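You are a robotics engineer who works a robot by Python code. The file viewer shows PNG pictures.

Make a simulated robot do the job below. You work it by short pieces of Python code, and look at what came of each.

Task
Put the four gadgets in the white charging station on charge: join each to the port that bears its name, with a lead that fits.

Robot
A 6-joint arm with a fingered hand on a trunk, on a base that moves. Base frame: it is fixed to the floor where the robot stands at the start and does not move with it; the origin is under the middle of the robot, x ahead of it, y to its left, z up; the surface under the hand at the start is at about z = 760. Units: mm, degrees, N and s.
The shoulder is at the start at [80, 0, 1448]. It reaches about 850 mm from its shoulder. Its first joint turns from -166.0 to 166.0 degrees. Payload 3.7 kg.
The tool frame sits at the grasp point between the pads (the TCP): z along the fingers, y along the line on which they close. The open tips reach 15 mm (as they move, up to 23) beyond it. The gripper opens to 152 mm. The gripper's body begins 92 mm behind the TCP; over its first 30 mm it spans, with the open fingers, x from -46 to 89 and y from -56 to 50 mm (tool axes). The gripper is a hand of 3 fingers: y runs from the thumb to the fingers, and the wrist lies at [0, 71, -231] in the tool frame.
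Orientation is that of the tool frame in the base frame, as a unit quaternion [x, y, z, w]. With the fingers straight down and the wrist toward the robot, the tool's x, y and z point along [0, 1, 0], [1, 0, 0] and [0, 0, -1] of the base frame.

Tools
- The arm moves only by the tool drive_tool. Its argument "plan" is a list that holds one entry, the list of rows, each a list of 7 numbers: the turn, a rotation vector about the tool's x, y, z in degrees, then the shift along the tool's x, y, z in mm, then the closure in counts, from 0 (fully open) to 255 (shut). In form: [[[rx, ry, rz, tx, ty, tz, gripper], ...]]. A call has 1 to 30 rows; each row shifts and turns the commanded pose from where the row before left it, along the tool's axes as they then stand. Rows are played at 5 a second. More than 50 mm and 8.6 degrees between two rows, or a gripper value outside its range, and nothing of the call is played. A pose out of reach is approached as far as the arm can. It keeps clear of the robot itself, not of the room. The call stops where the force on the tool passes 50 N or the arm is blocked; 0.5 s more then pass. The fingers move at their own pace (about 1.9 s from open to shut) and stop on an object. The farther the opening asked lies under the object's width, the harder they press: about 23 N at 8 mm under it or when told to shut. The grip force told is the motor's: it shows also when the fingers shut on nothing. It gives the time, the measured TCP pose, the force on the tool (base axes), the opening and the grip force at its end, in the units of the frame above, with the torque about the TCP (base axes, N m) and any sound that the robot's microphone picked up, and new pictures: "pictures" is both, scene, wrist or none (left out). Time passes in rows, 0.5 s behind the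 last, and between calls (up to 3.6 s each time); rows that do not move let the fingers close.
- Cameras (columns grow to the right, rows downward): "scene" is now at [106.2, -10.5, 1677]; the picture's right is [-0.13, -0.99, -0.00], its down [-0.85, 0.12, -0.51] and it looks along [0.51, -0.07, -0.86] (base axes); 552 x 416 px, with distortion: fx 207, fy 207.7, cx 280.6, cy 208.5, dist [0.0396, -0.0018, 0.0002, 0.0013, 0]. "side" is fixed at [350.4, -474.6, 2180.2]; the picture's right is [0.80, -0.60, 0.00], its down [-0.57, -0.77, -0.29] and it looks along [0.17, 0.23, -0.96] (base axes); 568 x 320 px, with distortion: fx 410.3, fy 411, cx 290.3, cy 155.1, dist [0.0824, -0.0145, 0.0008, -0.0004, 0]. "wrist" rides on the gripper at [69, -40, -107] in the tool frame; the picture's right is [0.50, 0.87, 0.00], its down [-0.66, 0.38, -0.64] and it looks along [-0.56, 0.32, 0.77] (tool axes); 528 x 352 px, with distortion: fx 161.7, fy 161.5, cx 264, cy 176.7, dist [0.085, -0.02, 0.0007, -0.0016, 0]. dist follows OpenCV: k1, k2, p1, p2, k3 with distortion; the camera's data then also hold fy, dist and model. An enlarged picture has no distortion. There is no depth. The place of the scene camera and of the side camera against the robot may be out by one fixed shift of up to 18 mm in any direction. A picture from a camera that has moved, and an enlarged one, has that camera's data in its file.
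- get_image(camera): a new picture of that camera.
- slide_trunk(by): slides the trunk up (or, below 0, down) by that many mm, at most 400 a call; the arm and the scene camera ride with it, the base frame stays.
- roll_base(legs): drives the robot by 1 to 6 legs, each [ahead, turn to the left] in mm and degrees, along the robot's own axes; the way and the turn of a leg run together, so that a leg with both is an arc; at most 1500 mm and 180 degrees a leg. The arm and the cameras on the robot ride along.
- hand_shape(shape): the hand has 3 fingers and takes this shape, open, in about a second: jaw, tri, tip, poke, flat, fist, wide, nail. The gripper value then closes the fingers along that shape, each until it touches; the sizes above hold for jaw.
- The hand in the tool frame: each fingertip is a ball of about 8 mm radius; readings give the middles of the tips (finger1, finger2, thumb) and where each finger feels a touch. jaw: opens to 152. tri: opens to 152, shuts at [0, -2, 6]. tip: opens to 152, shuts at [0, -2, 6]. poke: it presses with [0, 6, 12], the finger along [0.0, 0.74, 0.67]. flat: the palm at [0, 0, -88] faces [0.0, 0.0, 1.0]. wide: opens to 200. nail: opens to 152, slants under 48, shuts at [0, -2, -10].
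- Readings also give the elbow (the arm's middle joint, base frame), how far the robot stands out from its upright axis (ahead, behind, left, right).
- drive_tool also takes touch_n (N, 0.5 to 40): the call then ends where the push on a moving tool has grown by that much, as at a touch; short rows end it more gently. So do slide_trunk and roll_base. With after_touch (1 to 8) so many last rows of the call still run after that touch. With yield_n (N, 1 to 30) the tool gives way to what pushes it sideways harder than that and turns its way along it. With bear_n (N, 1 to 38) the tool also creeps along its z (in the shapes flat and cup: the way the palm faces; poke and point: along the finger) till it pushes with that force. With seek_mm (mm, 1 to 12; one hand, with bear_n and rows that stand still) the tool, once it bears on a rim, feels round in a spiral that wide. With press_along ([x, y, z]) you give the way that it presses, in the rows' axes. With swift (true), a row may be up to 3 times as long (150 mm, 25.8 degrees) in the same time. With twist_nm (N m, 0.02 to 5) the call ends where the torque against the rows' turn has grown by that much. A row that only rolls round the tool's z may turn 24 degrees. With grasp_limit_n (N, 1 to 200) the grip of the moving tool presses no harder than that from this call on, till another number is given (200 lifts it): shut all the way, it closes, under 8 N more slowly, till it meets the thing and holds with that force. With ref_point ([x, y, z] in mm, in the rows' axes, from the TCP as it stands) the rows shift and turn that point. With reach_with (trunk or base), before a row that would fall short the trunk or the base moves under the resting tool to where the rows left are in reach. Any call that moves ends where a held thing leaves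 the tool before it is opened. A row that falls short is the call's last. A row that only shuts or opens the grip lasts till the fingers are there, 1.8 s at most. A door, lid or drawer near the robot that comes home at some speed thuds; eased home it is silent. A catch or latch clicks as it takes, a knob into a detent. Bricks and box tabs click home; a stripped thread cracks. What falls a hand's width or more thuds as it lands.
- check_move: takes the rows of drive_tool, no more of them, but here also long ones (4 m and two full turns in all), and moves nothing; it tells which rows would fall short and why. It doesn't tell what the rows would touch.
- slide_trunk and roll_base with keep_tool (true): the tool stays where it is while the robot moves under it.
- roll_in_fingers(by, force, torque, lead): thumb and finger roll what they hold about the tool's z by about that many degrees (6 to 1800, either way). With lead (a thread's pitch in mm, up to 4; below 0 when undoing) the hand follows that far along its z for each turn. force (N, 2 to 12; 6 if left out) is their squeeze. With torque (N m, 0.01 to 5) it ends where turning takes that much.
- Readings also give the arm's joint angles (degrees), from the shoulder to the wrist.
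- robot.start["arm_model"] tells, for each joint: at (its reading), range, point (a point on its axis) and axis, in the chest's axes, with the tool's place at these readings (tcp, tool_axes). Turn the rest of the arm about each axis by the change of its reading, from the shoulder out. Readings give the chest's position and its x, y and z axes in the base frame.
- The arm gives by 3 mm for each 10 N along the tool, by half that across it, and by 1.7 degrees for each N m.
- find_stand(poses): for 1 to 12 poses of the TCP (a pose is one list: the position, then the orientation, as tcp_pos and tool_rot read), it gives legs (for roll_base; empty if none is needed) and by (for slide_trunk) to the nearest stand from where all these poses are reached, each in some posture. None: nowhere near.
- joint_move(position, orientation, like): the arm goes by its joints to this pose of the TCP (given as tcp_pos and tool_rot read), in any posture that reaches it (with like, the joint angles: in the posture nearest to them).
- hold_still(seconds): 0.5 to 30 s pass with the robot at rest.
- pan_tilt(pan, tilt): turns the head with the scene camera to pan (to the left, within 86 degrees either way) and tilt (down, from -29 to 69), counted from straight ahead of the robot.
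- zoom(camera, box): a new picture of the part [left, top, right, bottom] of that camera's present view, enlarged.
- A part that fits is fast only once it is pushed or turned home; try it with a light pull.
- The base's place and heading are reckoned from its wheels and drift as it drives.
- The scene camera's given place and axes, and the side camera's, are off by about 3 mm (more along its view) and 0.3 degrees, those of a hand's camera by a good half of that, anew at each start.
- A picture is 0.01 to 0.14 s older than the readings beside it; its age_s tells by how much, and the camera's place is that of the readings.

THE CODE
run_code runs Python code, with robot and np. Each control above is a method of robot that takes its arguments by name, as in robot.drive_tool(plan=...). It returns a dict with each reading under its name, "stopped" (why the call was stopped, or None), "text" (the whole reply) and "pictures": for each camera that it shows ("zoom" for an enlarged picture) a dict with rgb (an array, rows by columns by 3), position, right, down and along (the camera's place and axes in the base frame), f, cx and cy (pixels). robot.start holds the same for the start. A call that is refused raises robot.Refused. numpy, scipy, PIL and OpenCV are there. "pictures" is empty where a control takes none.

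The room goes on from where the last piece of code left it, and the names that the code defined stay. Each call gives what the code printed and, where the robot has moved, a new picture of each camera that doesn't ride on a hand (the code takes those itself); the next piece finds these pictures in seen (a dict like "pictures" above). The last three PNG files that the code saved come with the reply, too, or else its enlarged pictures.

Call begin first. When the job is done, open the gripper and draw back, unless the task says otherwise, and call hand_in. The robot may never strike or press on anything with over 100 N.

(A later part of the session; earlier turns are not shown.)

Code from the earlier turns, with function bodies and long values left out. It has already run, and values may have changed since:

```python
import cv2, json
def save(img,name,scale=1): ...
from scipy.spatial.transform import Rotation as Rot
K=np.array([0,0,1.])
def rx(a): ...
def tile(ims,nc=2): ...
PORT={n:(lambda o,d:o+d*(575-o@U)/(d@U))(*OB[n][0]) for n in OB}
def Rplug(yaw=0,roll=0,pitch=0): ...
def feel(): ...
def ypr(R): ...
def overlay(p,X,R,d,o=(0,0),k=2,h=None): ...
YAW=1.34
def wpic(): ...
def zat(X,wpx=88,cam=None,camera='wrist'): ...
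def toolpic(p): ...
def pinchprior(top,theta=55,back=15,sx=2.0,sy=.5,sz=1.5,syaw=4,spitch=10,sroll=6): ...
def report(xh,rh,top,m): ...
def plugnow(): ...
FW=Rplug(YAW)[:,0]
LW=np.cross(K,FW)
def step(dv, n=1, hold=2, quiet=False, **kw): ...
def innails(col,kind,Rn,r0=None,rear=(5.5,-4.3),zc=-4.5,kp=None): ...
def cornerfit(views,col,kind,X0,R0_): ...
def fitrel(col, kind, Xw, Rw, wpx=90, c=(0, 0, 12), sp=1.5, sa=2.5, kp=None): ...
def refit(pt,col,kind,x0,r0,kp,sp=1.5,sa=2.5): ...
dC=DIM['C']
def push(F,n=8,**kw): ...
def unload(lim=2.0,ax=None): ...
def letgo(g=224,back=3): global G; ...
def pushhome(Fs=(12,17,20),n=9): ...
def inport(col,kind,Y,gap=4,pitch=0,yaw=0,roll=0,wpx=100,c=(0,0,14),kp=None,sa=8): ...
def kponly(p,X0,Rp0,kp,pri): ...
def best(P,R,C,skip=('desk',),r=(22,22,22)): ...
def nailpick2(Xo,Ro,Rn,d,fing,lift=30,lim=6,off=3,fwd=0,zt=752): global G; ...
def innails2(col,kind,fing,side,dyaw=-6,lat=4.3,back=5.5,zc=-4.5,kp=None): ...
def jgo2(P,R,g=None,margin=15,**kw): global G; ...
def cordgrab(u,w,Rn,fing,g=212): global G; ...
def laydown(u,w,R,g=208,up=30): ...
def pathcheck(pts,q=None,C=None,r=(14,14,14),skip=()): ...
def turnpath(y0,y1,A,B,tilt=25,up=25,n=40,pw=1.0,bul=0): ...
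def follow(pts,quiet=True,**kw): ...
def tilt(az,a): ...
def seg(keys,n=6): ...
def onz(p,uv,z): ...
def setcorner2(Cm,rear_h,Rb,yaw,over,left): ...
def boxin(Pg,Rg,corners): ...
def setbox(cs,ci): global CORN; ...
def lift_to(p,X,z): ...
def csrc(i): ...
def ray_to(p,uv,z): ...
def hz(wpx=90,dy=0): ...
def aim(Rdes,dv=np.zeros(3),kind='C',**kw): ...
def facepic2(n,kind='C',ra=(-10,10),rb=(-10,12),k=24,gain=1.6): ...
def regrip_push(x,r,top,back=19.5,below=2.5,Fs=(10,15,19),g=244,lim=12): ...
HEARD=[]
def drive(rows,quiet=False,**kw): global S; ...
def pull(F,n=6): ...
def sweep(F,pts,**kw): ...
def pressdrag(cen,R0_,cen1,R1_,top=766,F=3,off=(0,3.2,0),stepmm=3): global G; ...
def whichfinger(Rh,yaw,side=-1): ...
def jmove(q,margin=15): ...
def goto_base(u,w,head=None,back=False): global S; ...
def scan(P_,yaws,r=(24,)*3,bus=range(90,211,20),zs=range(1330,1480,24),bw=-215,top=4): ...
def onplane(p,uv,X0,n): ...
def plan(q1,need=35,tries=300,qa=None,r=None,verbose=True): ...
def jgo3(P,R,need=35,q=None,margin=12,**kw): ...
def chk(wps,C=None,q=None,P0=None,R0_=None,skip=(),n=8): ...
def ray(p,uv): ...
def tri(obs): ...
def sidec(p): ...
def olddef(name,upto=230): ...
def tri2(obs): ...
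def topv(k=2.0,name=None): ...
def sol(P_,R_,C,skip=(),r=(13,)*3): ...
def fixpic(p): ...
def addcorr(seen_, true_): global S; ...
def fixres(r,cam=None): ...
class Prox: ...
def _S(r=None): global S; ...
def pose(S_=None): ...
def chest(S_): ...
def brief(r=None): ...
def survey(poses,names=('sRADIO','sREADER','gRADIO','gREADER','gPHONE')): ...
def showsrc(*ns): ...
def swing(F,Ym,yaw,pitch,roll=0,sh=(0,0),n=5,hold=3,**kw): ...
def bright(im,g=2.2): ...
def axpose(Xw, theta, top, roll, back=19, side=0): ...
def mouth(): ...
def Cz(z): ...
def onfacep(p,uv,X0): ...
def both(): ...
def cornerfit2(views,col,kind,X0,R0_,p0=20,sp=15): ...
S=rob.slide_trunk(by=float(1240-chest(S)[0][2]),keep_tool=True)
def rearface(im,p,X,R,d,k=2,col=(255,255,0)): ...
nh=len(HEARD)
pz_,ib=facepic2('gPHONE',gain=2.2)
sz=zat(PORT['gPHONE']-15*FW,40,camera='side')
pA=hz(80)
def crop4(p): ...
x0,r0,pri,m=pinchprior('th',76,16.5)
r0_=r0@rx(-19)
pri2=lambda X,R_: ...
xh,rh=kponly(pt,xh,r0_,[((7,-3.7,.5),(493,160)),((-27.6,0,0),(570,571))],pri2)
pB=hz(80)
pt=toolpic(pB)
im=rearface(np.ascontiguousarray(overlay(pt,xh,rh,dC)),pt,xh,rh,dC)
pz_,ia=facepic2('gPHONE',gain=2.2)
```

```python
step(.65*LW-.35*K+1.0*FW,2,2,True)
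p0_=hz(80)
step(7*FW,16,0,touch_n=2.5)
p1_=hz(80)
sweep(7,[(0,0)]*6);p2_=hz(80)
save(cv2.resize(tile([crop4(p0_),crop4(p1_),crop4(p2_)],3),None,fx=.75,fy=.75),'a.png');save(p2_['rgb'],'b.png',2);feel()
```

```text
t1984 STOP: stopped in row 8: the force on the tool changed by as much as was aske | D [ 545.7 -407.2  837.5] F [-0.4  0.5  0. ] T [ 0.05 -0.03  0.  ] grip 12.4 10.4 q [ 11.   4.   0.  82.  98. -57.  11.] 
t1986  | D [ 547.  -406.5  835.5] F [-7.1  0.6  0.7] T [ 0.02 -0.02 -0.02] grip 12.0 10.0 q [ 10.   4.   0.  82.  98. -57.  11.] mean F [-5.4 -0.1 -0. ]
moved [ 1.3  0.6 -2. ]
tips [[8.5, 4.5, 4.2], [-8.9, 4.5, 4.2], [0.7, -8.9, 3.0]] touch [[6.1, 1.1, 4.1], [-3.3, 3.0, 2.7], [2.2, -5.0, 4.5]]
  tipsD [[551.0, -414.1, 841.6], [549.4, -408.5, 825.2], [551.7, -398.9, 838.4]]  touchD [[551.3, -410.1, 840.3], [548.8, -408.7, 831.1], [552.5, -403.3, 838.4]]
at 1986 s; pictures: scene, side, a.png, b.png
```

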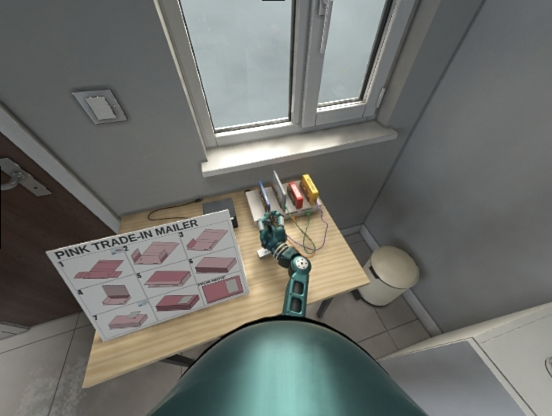

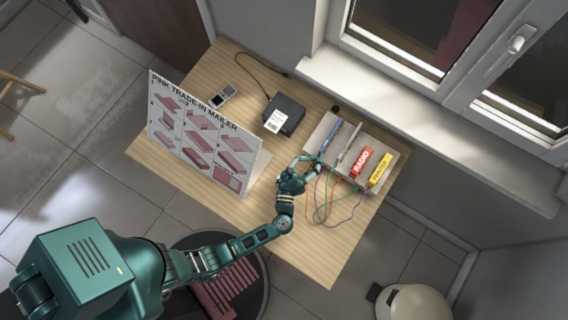

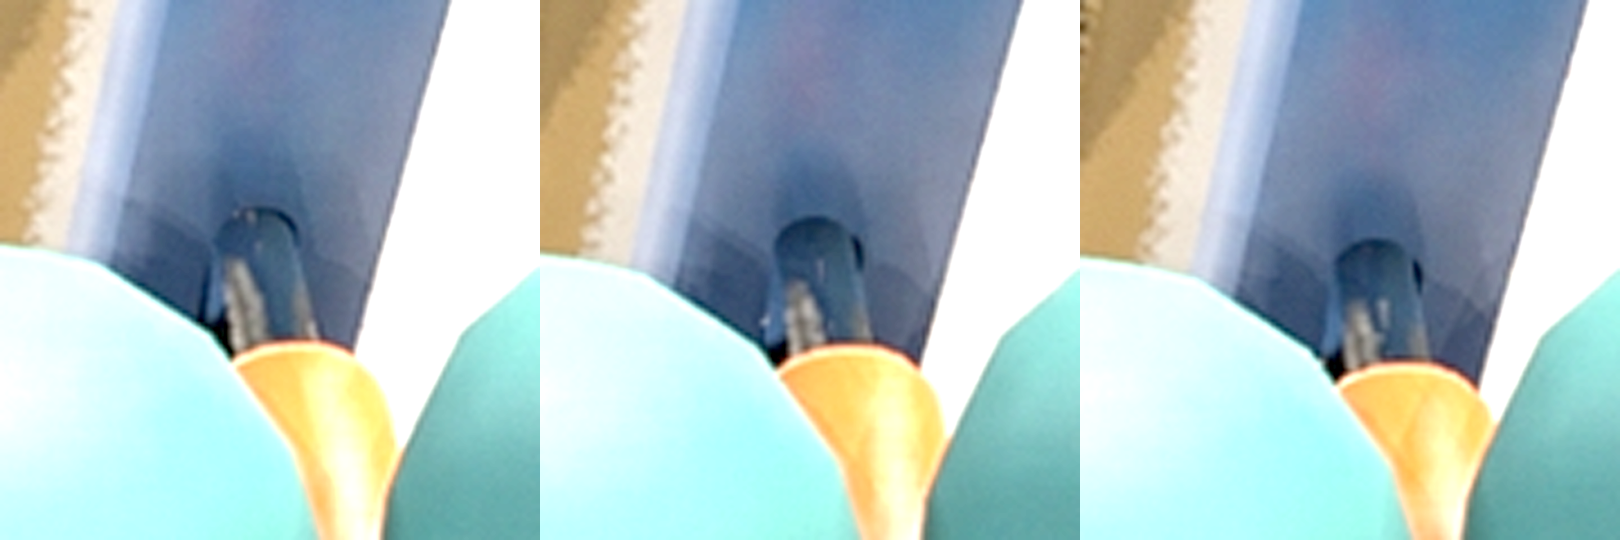

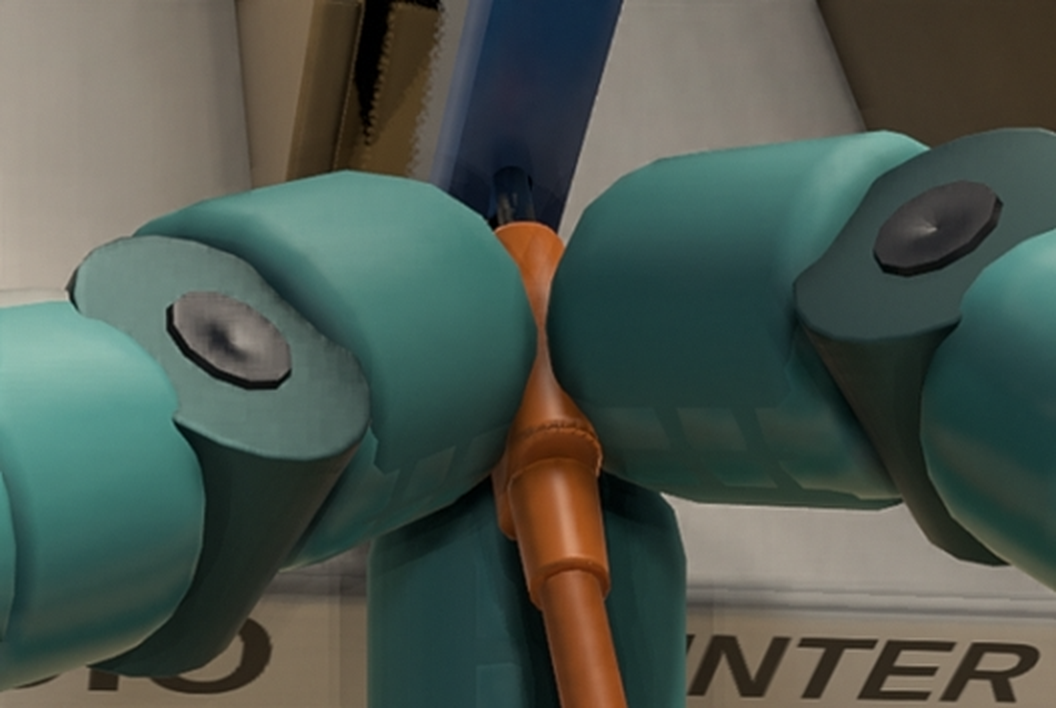

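```python
sweep(12,[(-.3,0),(-.6,0),(-.6,.5),(-.6,.5),(-.6,0),(-.6,-.5),(-.6,-.5),(-.6,0),(-1.1,0),(-1.1,0),(-.8,0)],grasp_limit_n=13);p3_=hz(80);feel()
save(cv2.resize(tile([crop4(p2_),crop4(p3_)],2),None,fx=.75,fy=.75),'a.png');save(p3_['rgb'],'b.png',2)
sz=zat(PORT['gPHONE']-15*FW,40,camera='side');save(sz['rgb'],'c.png',2)
```

```text
t1989  | D [ 547.5 -406.1  836.8] F [-11.8   0.9   0.7] T [ 0.04 -0.05  0.  ] grip 13.2 13.1 q [ 10.   4.   0.  81.  98. -57.  11.] mean F [-12.1   0.2   1.2]
moved [0.5 0.4 1.3]
tips [[7.9, 5.8, 3.1], [-8.9, 4.5, 4.2], [-0.2, -7.5, 2.7]] touch [[6.7, 0.8, 3.4], [-3.5, 2.4, 2.6], [1.8, -3.1, 4.2]]
  tipsD [[550.1, -414.5, 842.0], [550.0, -408.0, 826.5], [551.5, -399.4, 838.5]]  touchD [[551.2, -409.5, 842.4], [549.3, -407.6, 832.4], [552.3, -404.4, 838.8]]
at 1989 s; pictures: scene, side, a.png, b.png, c.png
```

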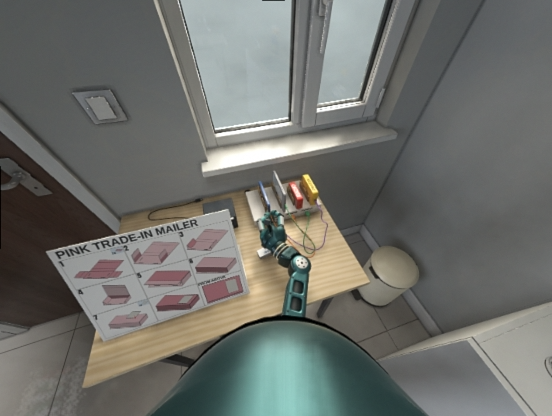

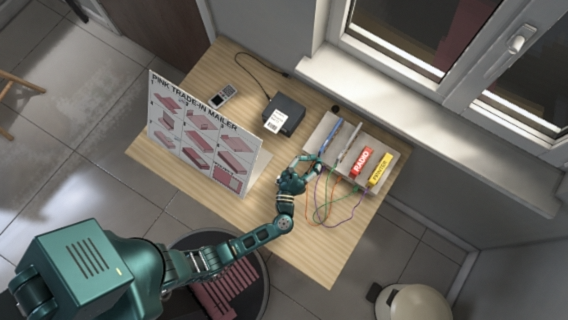

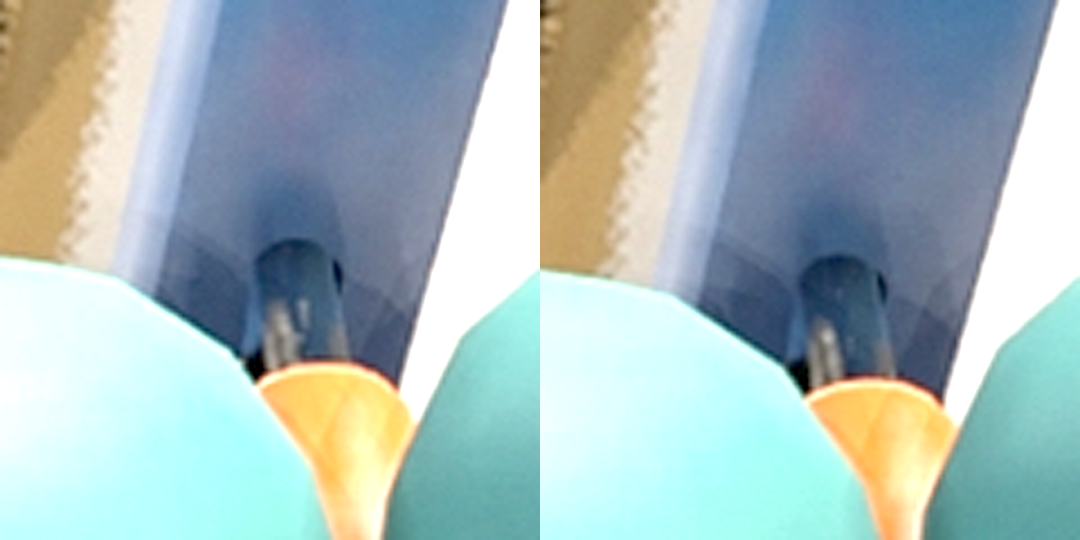

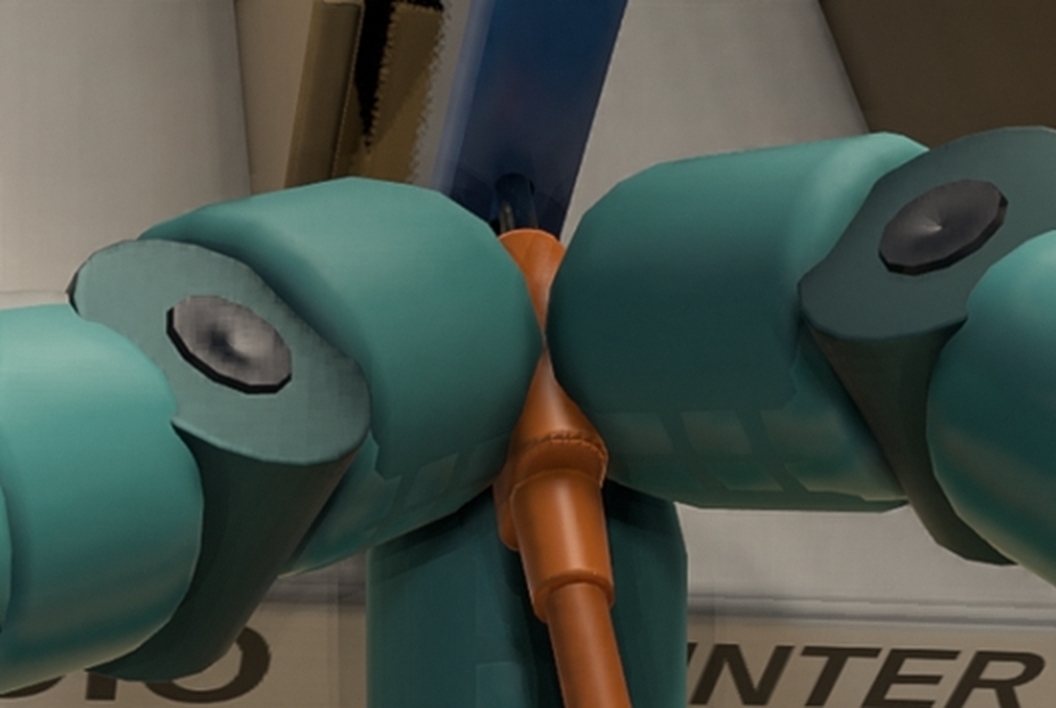

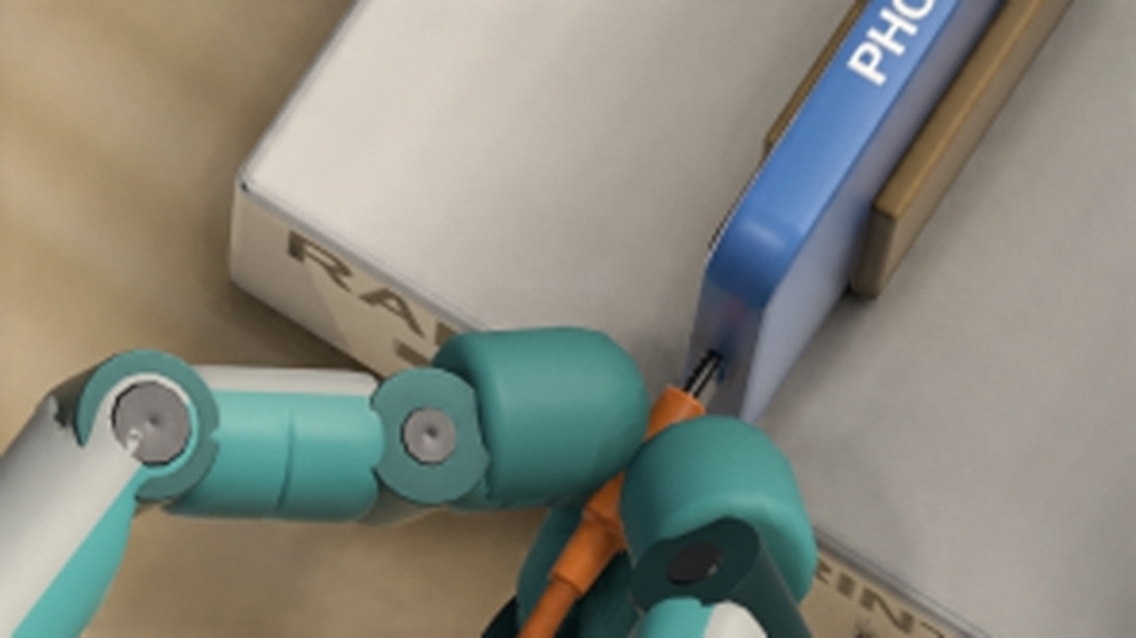

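```python
Xp,Rp_=plugnow();Ym=Xp+5.5*Rp_[:,0]
swing(5,Ym,0,0,roll=5.5,sh=(0,0),n=5,hold=2);p4_=hz(80)
sweep(11,[(0,0),(-.2,0),(-.4,0),(-.4,.4),(-.4,0),(-.4,-.4),(-.4,0),(-.4,0)]);p5_=hz(80);feel()
save(cv2.resize(tile([crop4(p3_),crop4(p4_),crop4(p5_)],3),None,fx=.75,fy=.75),'a.png');save(bright(p5_['rgb'],1.8),'b.png',2)
sz=zat(PORT['gPHONE']-15*FW,40,camera='side');save(sz['rgb'],'c.png',2)
```

```text
t1991  | D [ 547.  -406.4  836.9] F [-5.   0.4 -0.5] T [0.   0.04 0.03] grip 12.3 13.2 q [ 11.   4.   0.  81. 102. -58.  14.] mean F [-5.2  0.6  0.3]
moved [-0.5 -0.3  0.1]
t1993  | D [ 552.2 -408.1  837.3] F [-11.4   0.1   1. ] T [-0.02 -0.02  0.01] grip 13.1 12.5 q [ 11.   5.   0.  80. 102. -58.  13.] mean F [-10.1   0.5   0.4]
moved [ 5.1 -1.8  0.4]
tips [[9.1, 4.5, 4.1], [-7.6, 4.6, 3.7], [0.0, -9.9, 3.8]] touch [[5.4, 0.9, 2.5], [-2.8, 1.5, 3.1], [1.9, -4.6, 4.5]]
  tipsD [[556.2, -416.4, 843.1], [554.2, -409.6, 828.0], [557.7, -399.7, 840.5]]  touchD [[555.0, -411.4, 841.4], [554.7, -408.7, 833.7], [557.6, -405.3, 840.1]]
at 1993 s; pictures: scene, side, a.png, b.png, c.png
```

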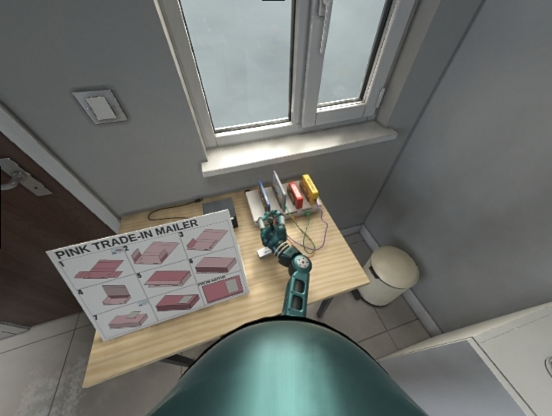

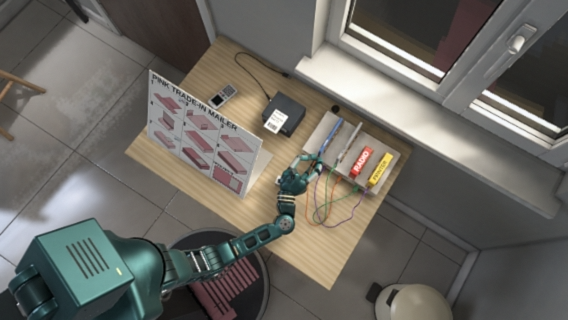

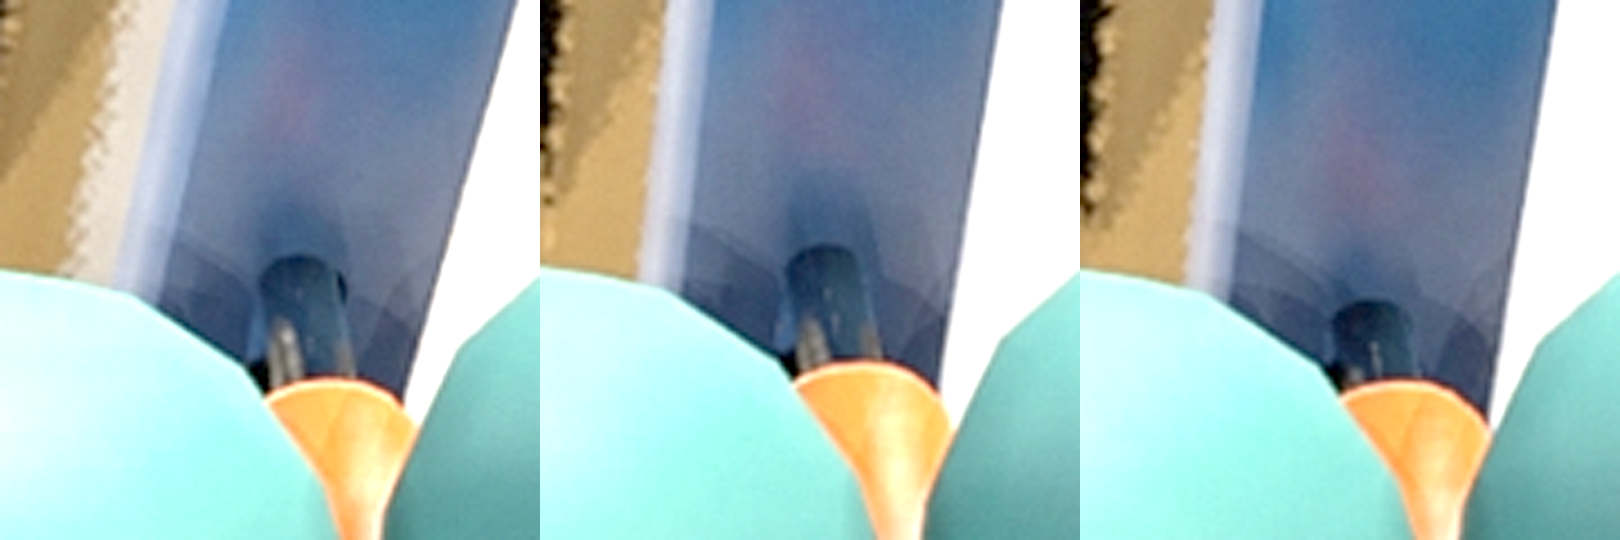

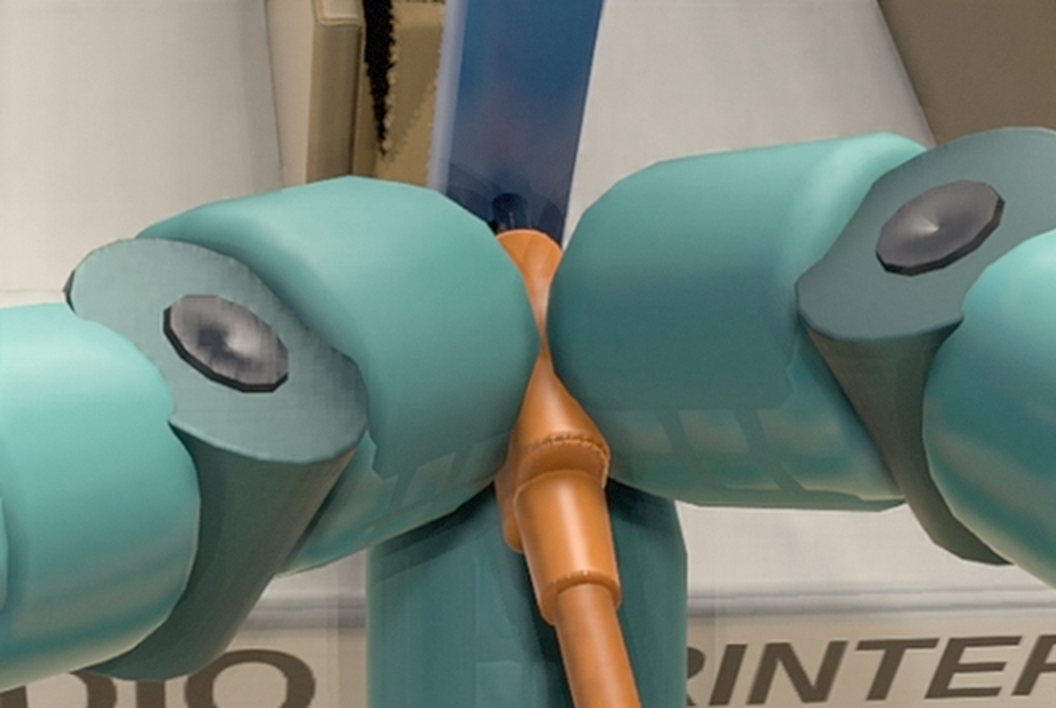

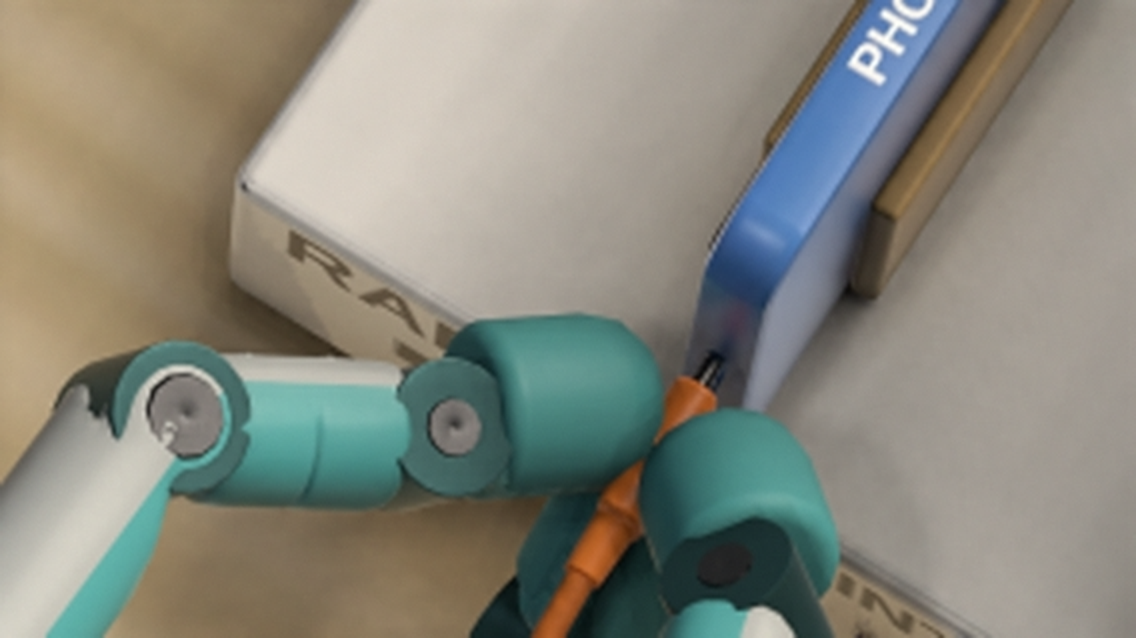

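```python
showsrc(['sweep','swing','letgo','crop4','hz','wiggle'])
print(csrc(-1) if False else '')
print(S.keys() if hasattr(S,'keys') else S)
print(brief())
im=crop4(hz(80)); save(im,'a.png') if False else None
```

```text
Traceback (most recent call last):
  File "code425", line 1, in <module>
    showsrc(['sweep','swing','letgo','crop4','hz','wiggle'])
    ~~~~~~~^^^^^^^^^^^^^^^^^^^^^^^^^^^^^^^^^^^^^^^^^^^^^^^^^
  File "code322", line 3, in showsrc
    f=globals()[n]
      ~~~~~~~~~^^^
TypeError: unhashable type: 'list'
at 1993 s; pictures: none, as the robot has not moved
```

```python
a=crop4(hz(80))
sweep(15,[(0,0)]*7)
b=crop4(hz(80))
print(HEARD[nh:]);feel()
save(np.hstack([a,b]),'a.png')
```

```text
t1996  | D [ 551.7 -407.9  837.3] F [-14.    0.3   0.1] T [ 0.03 -0.04  0.02] grip 12.4 13.0 q [ 11.   5.   0.  80. 102. -57.  13.] mean F [-13.6   0.6   0.5]
moved [-0.5  0.2  0. ]
[]
tips [[9.1, 4.5, 4.1], [-7.6, 4.6, 3.7], [-0.2, -7.8, 2.4]] touch [[6.8, 0.9, 2.8], [-3.0, 1.8, 2.9], [1.8, -4.0, 3.9]]
  tipsD [[555.7, -416.2, 843.1], [553.8, -409.4, 828.0], [555.5, -401.1, 839.8]]  touchD [[554.9, -411.9, 842.7], [553.9, -408.7, 833.4], [556.4, -405.6, 839.9]]
at 1996 s; pictures: scene, side, a.png
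```

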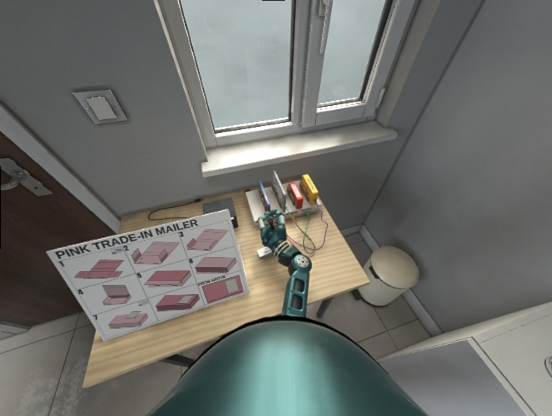

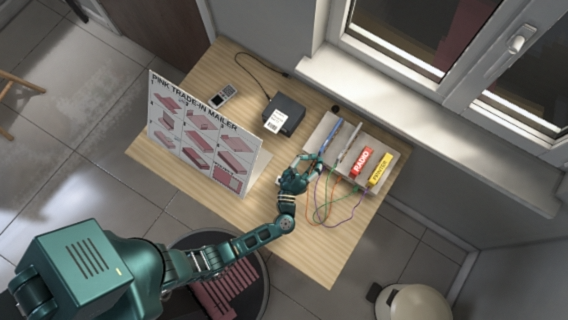

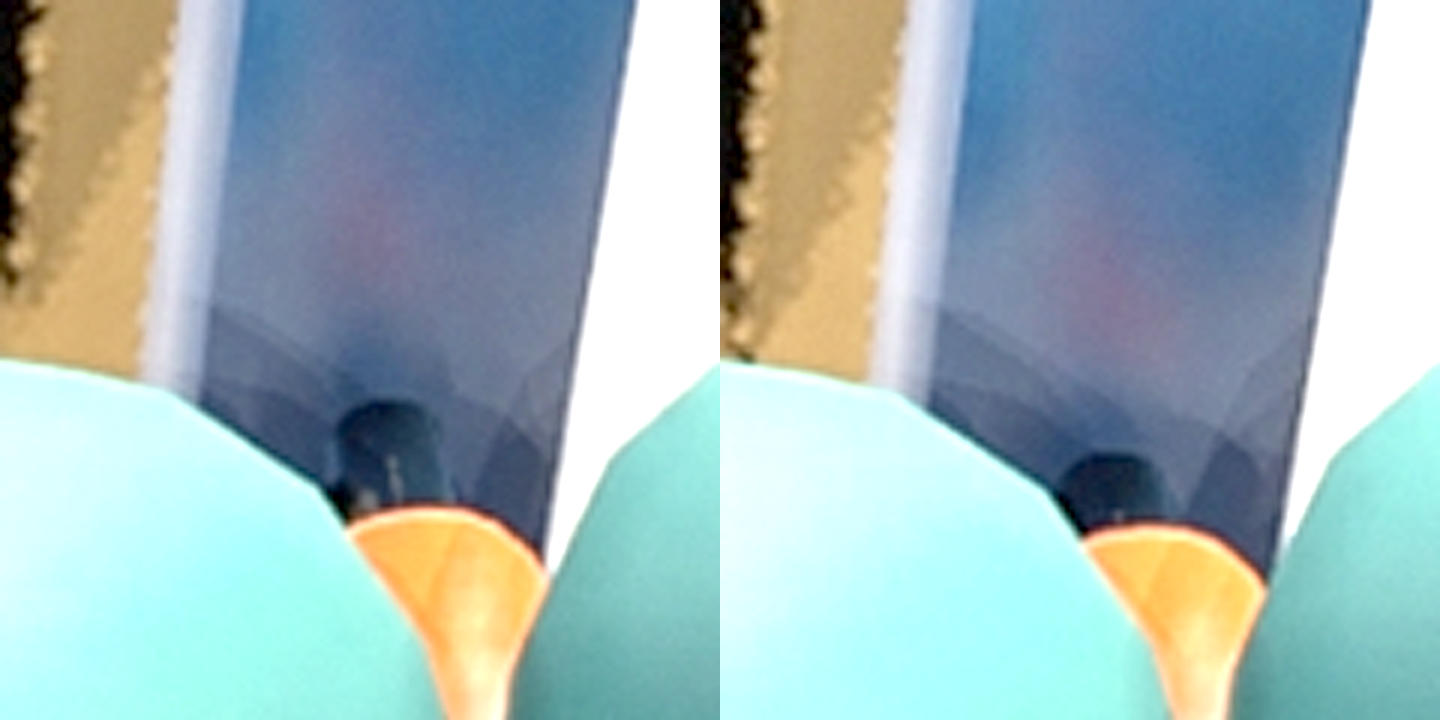

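```python
a=b
sweep(20,[(0,0)]*7)
b=crop4(hz(80))
print(HEARD[nh:]);feel()
save(np.hstack([a,b]),'a.png')
```

```text
*** HEARD snap at 1997.7
t1998  | D [ 556.3 -406.6  837.2] F [-20.7  -0.7   0.2] T [ 0.   -0.04  0.  ] grip 13.1 12.8 q [ 10.   6.   0.  78. 102. -57.  13.] mean F [-16.    0.6   0.4]
    {'heard': 'snap'}
moved [ 4.6  1.2 -0.1]
[(1997.7, 'snap')]
tips [[8.4, 4.7, 3.0], [-8.1, 4.1, 2.7], [-0.2, -7.8, 2.4]] touch [[6.0, 0.9, 3.5], [-3.0, 3.0, 1.7], [2.1, -4.7, 4.1]]
  tipsD [[559.1, -414.6, 842.5], [557.4, -407.3, 827.8], [560.1, -399.8, 839.7]]  touchD [[560.1, -410.3, 841.7], [557.1, -408.3, 833.0], [561.4, -403.7, 840.3]]
at 1998 s; pictures: scene, side, a.png
```

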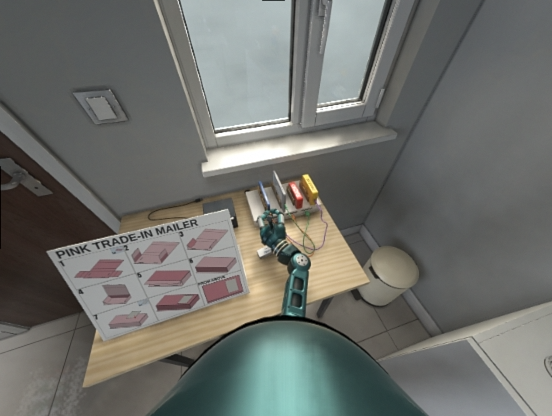

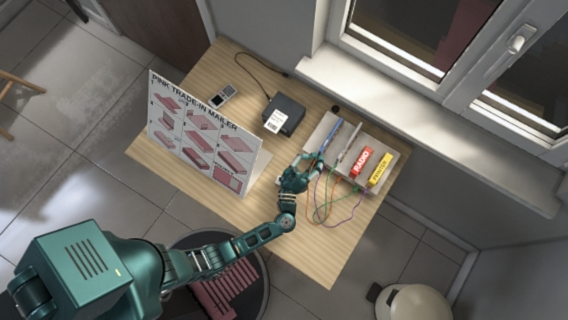

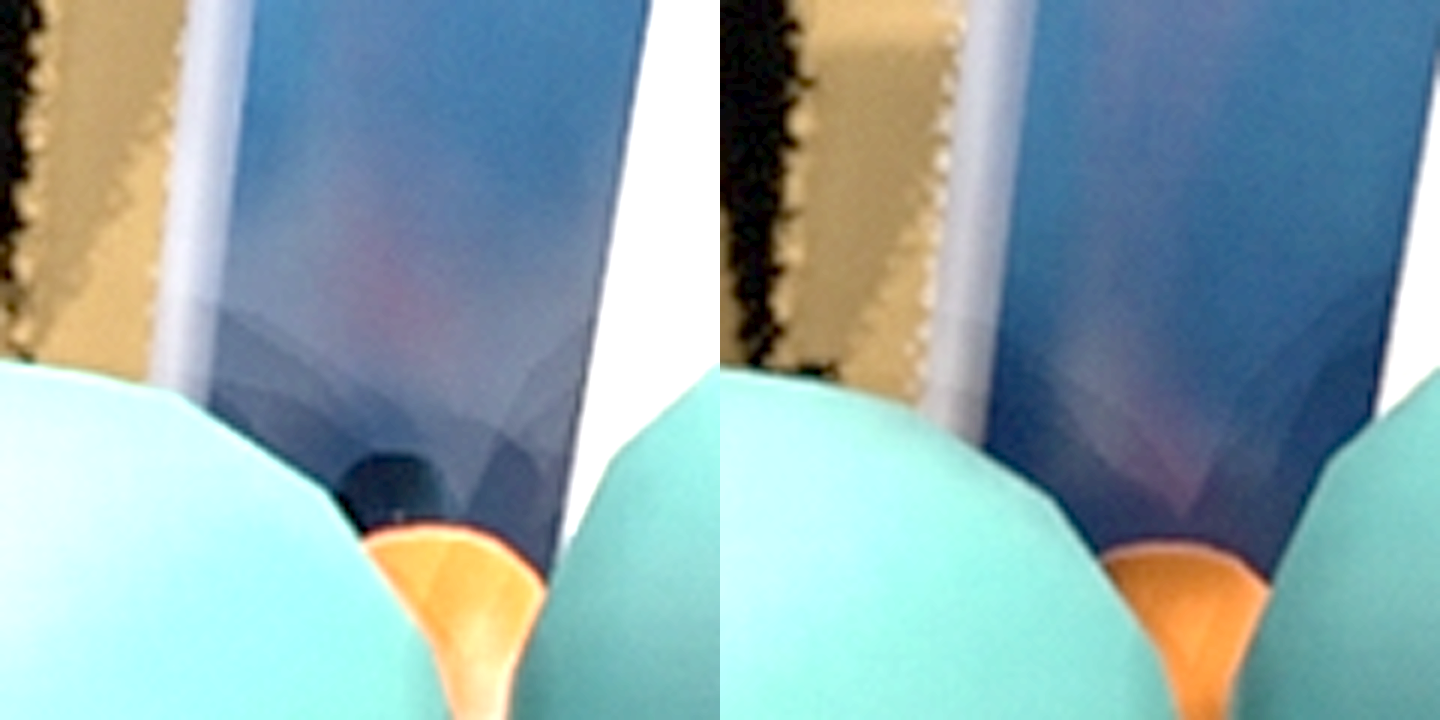

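```python
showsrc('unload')
sweep(8,[(0,0)]*6)
letgo(222,2)
G=195;step([0,0,0],hold=4);feel()
p=wpic();save(bright(p['rgb'],1.5),'a.png',2)
```

```text
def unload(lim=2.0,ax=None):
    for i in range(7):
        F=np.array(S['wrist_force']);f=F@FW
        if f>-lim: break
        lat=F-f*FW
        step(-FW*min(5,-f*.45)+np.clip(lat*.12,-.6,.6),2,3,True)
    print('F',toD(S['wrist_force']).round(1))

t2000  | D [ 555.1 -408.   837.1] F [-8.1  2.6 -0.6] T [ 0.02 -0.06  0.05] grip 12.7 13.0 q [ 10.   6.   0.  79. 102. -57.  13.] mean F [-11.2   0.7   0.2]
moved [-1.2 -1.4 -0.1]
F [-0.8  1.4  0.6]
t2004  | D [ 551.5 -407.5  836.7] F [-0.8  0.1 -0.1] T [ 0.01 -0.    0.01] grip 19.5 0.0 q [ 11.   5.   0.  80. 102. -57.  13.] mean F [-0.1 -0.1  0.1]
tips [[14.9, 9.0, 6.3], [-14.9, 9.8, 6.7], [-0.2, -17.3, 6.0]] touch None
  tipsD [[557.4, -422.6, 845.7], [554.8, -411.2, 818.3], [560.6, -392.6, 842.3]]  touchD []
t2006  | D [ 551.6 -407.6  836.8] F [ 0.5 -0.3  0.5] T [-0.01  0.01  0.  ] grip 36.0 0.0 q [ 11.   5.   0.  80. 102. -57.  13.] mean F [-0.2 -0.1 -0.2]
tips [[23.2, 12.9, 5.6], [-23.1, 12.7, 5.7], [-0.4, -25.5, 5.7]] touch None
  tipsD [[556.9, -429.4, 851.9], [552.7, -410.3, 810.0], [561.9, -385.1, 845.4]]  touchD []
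at 2006 s; pictures: scene, side, a.png
```

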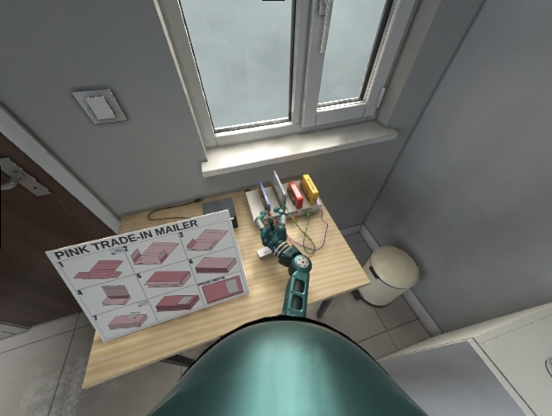

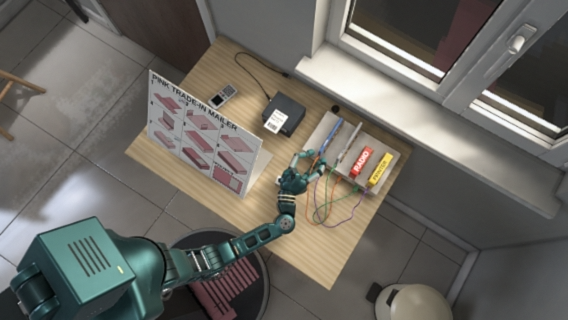

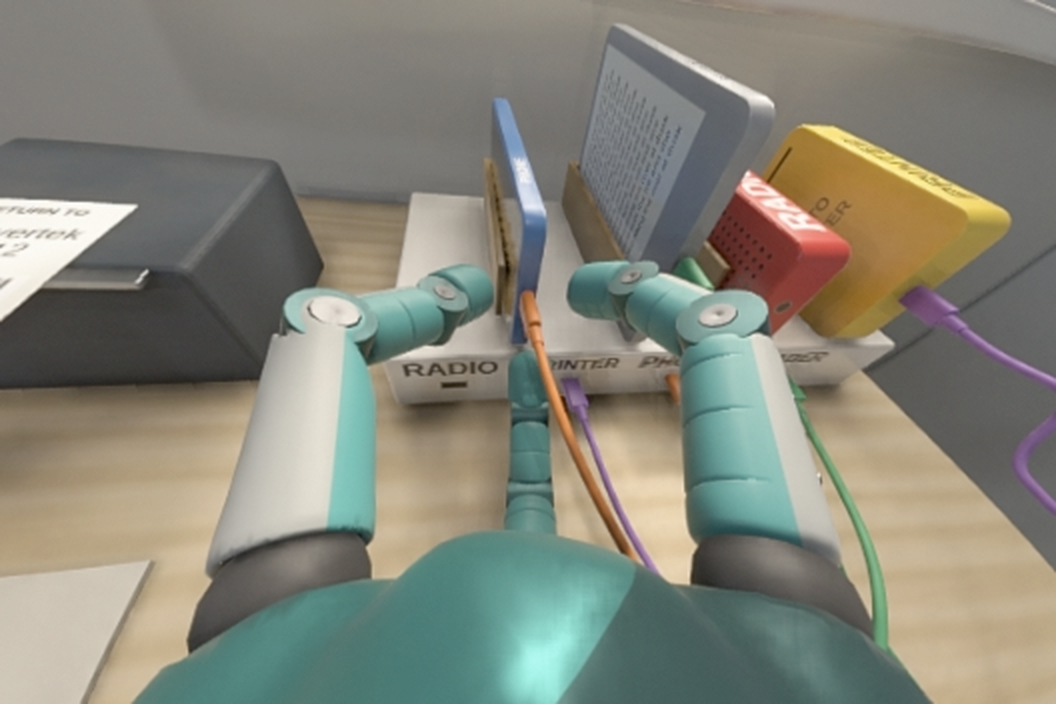

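```python
step(-20*FW+10*LW+5*K,2,1);
step(-15*FW+18*LW+12*K,2,2);feel()
p=wpic();save(bright(p['rgb'],1.5),'a.png',2)
```

```text
t2006  | D [ 530.8 -398.6  840.2] F [ 0.4 -0.1  0.1] T [0.   0.04 0.02] grip 36.2 0.1 q [ 11.   1.   0.  86. 100. -57.  16.] 
t2007  | D [ 517.1 -379.1  855.3] F [-0.   0.4  0.4] T [0.   0.01 0.01] grip 36.2 0.1 q [  9.  -3.   0.  93.  99. -55.  19.] mean F [-0.2  0.5 -0.4]
tips [[23.2, 12.9, 5.6], [-23.1, 12.7, 5.7], [-0.4, -25.5, 5.7]] touch None
  tipsD [[522.3, -400.9, 870.5], [518.2, -381.9, 828.5], [527.5, -356.6, 863.9]]  touchD []
at 2007 s; pictures: scene, side, a.png
```

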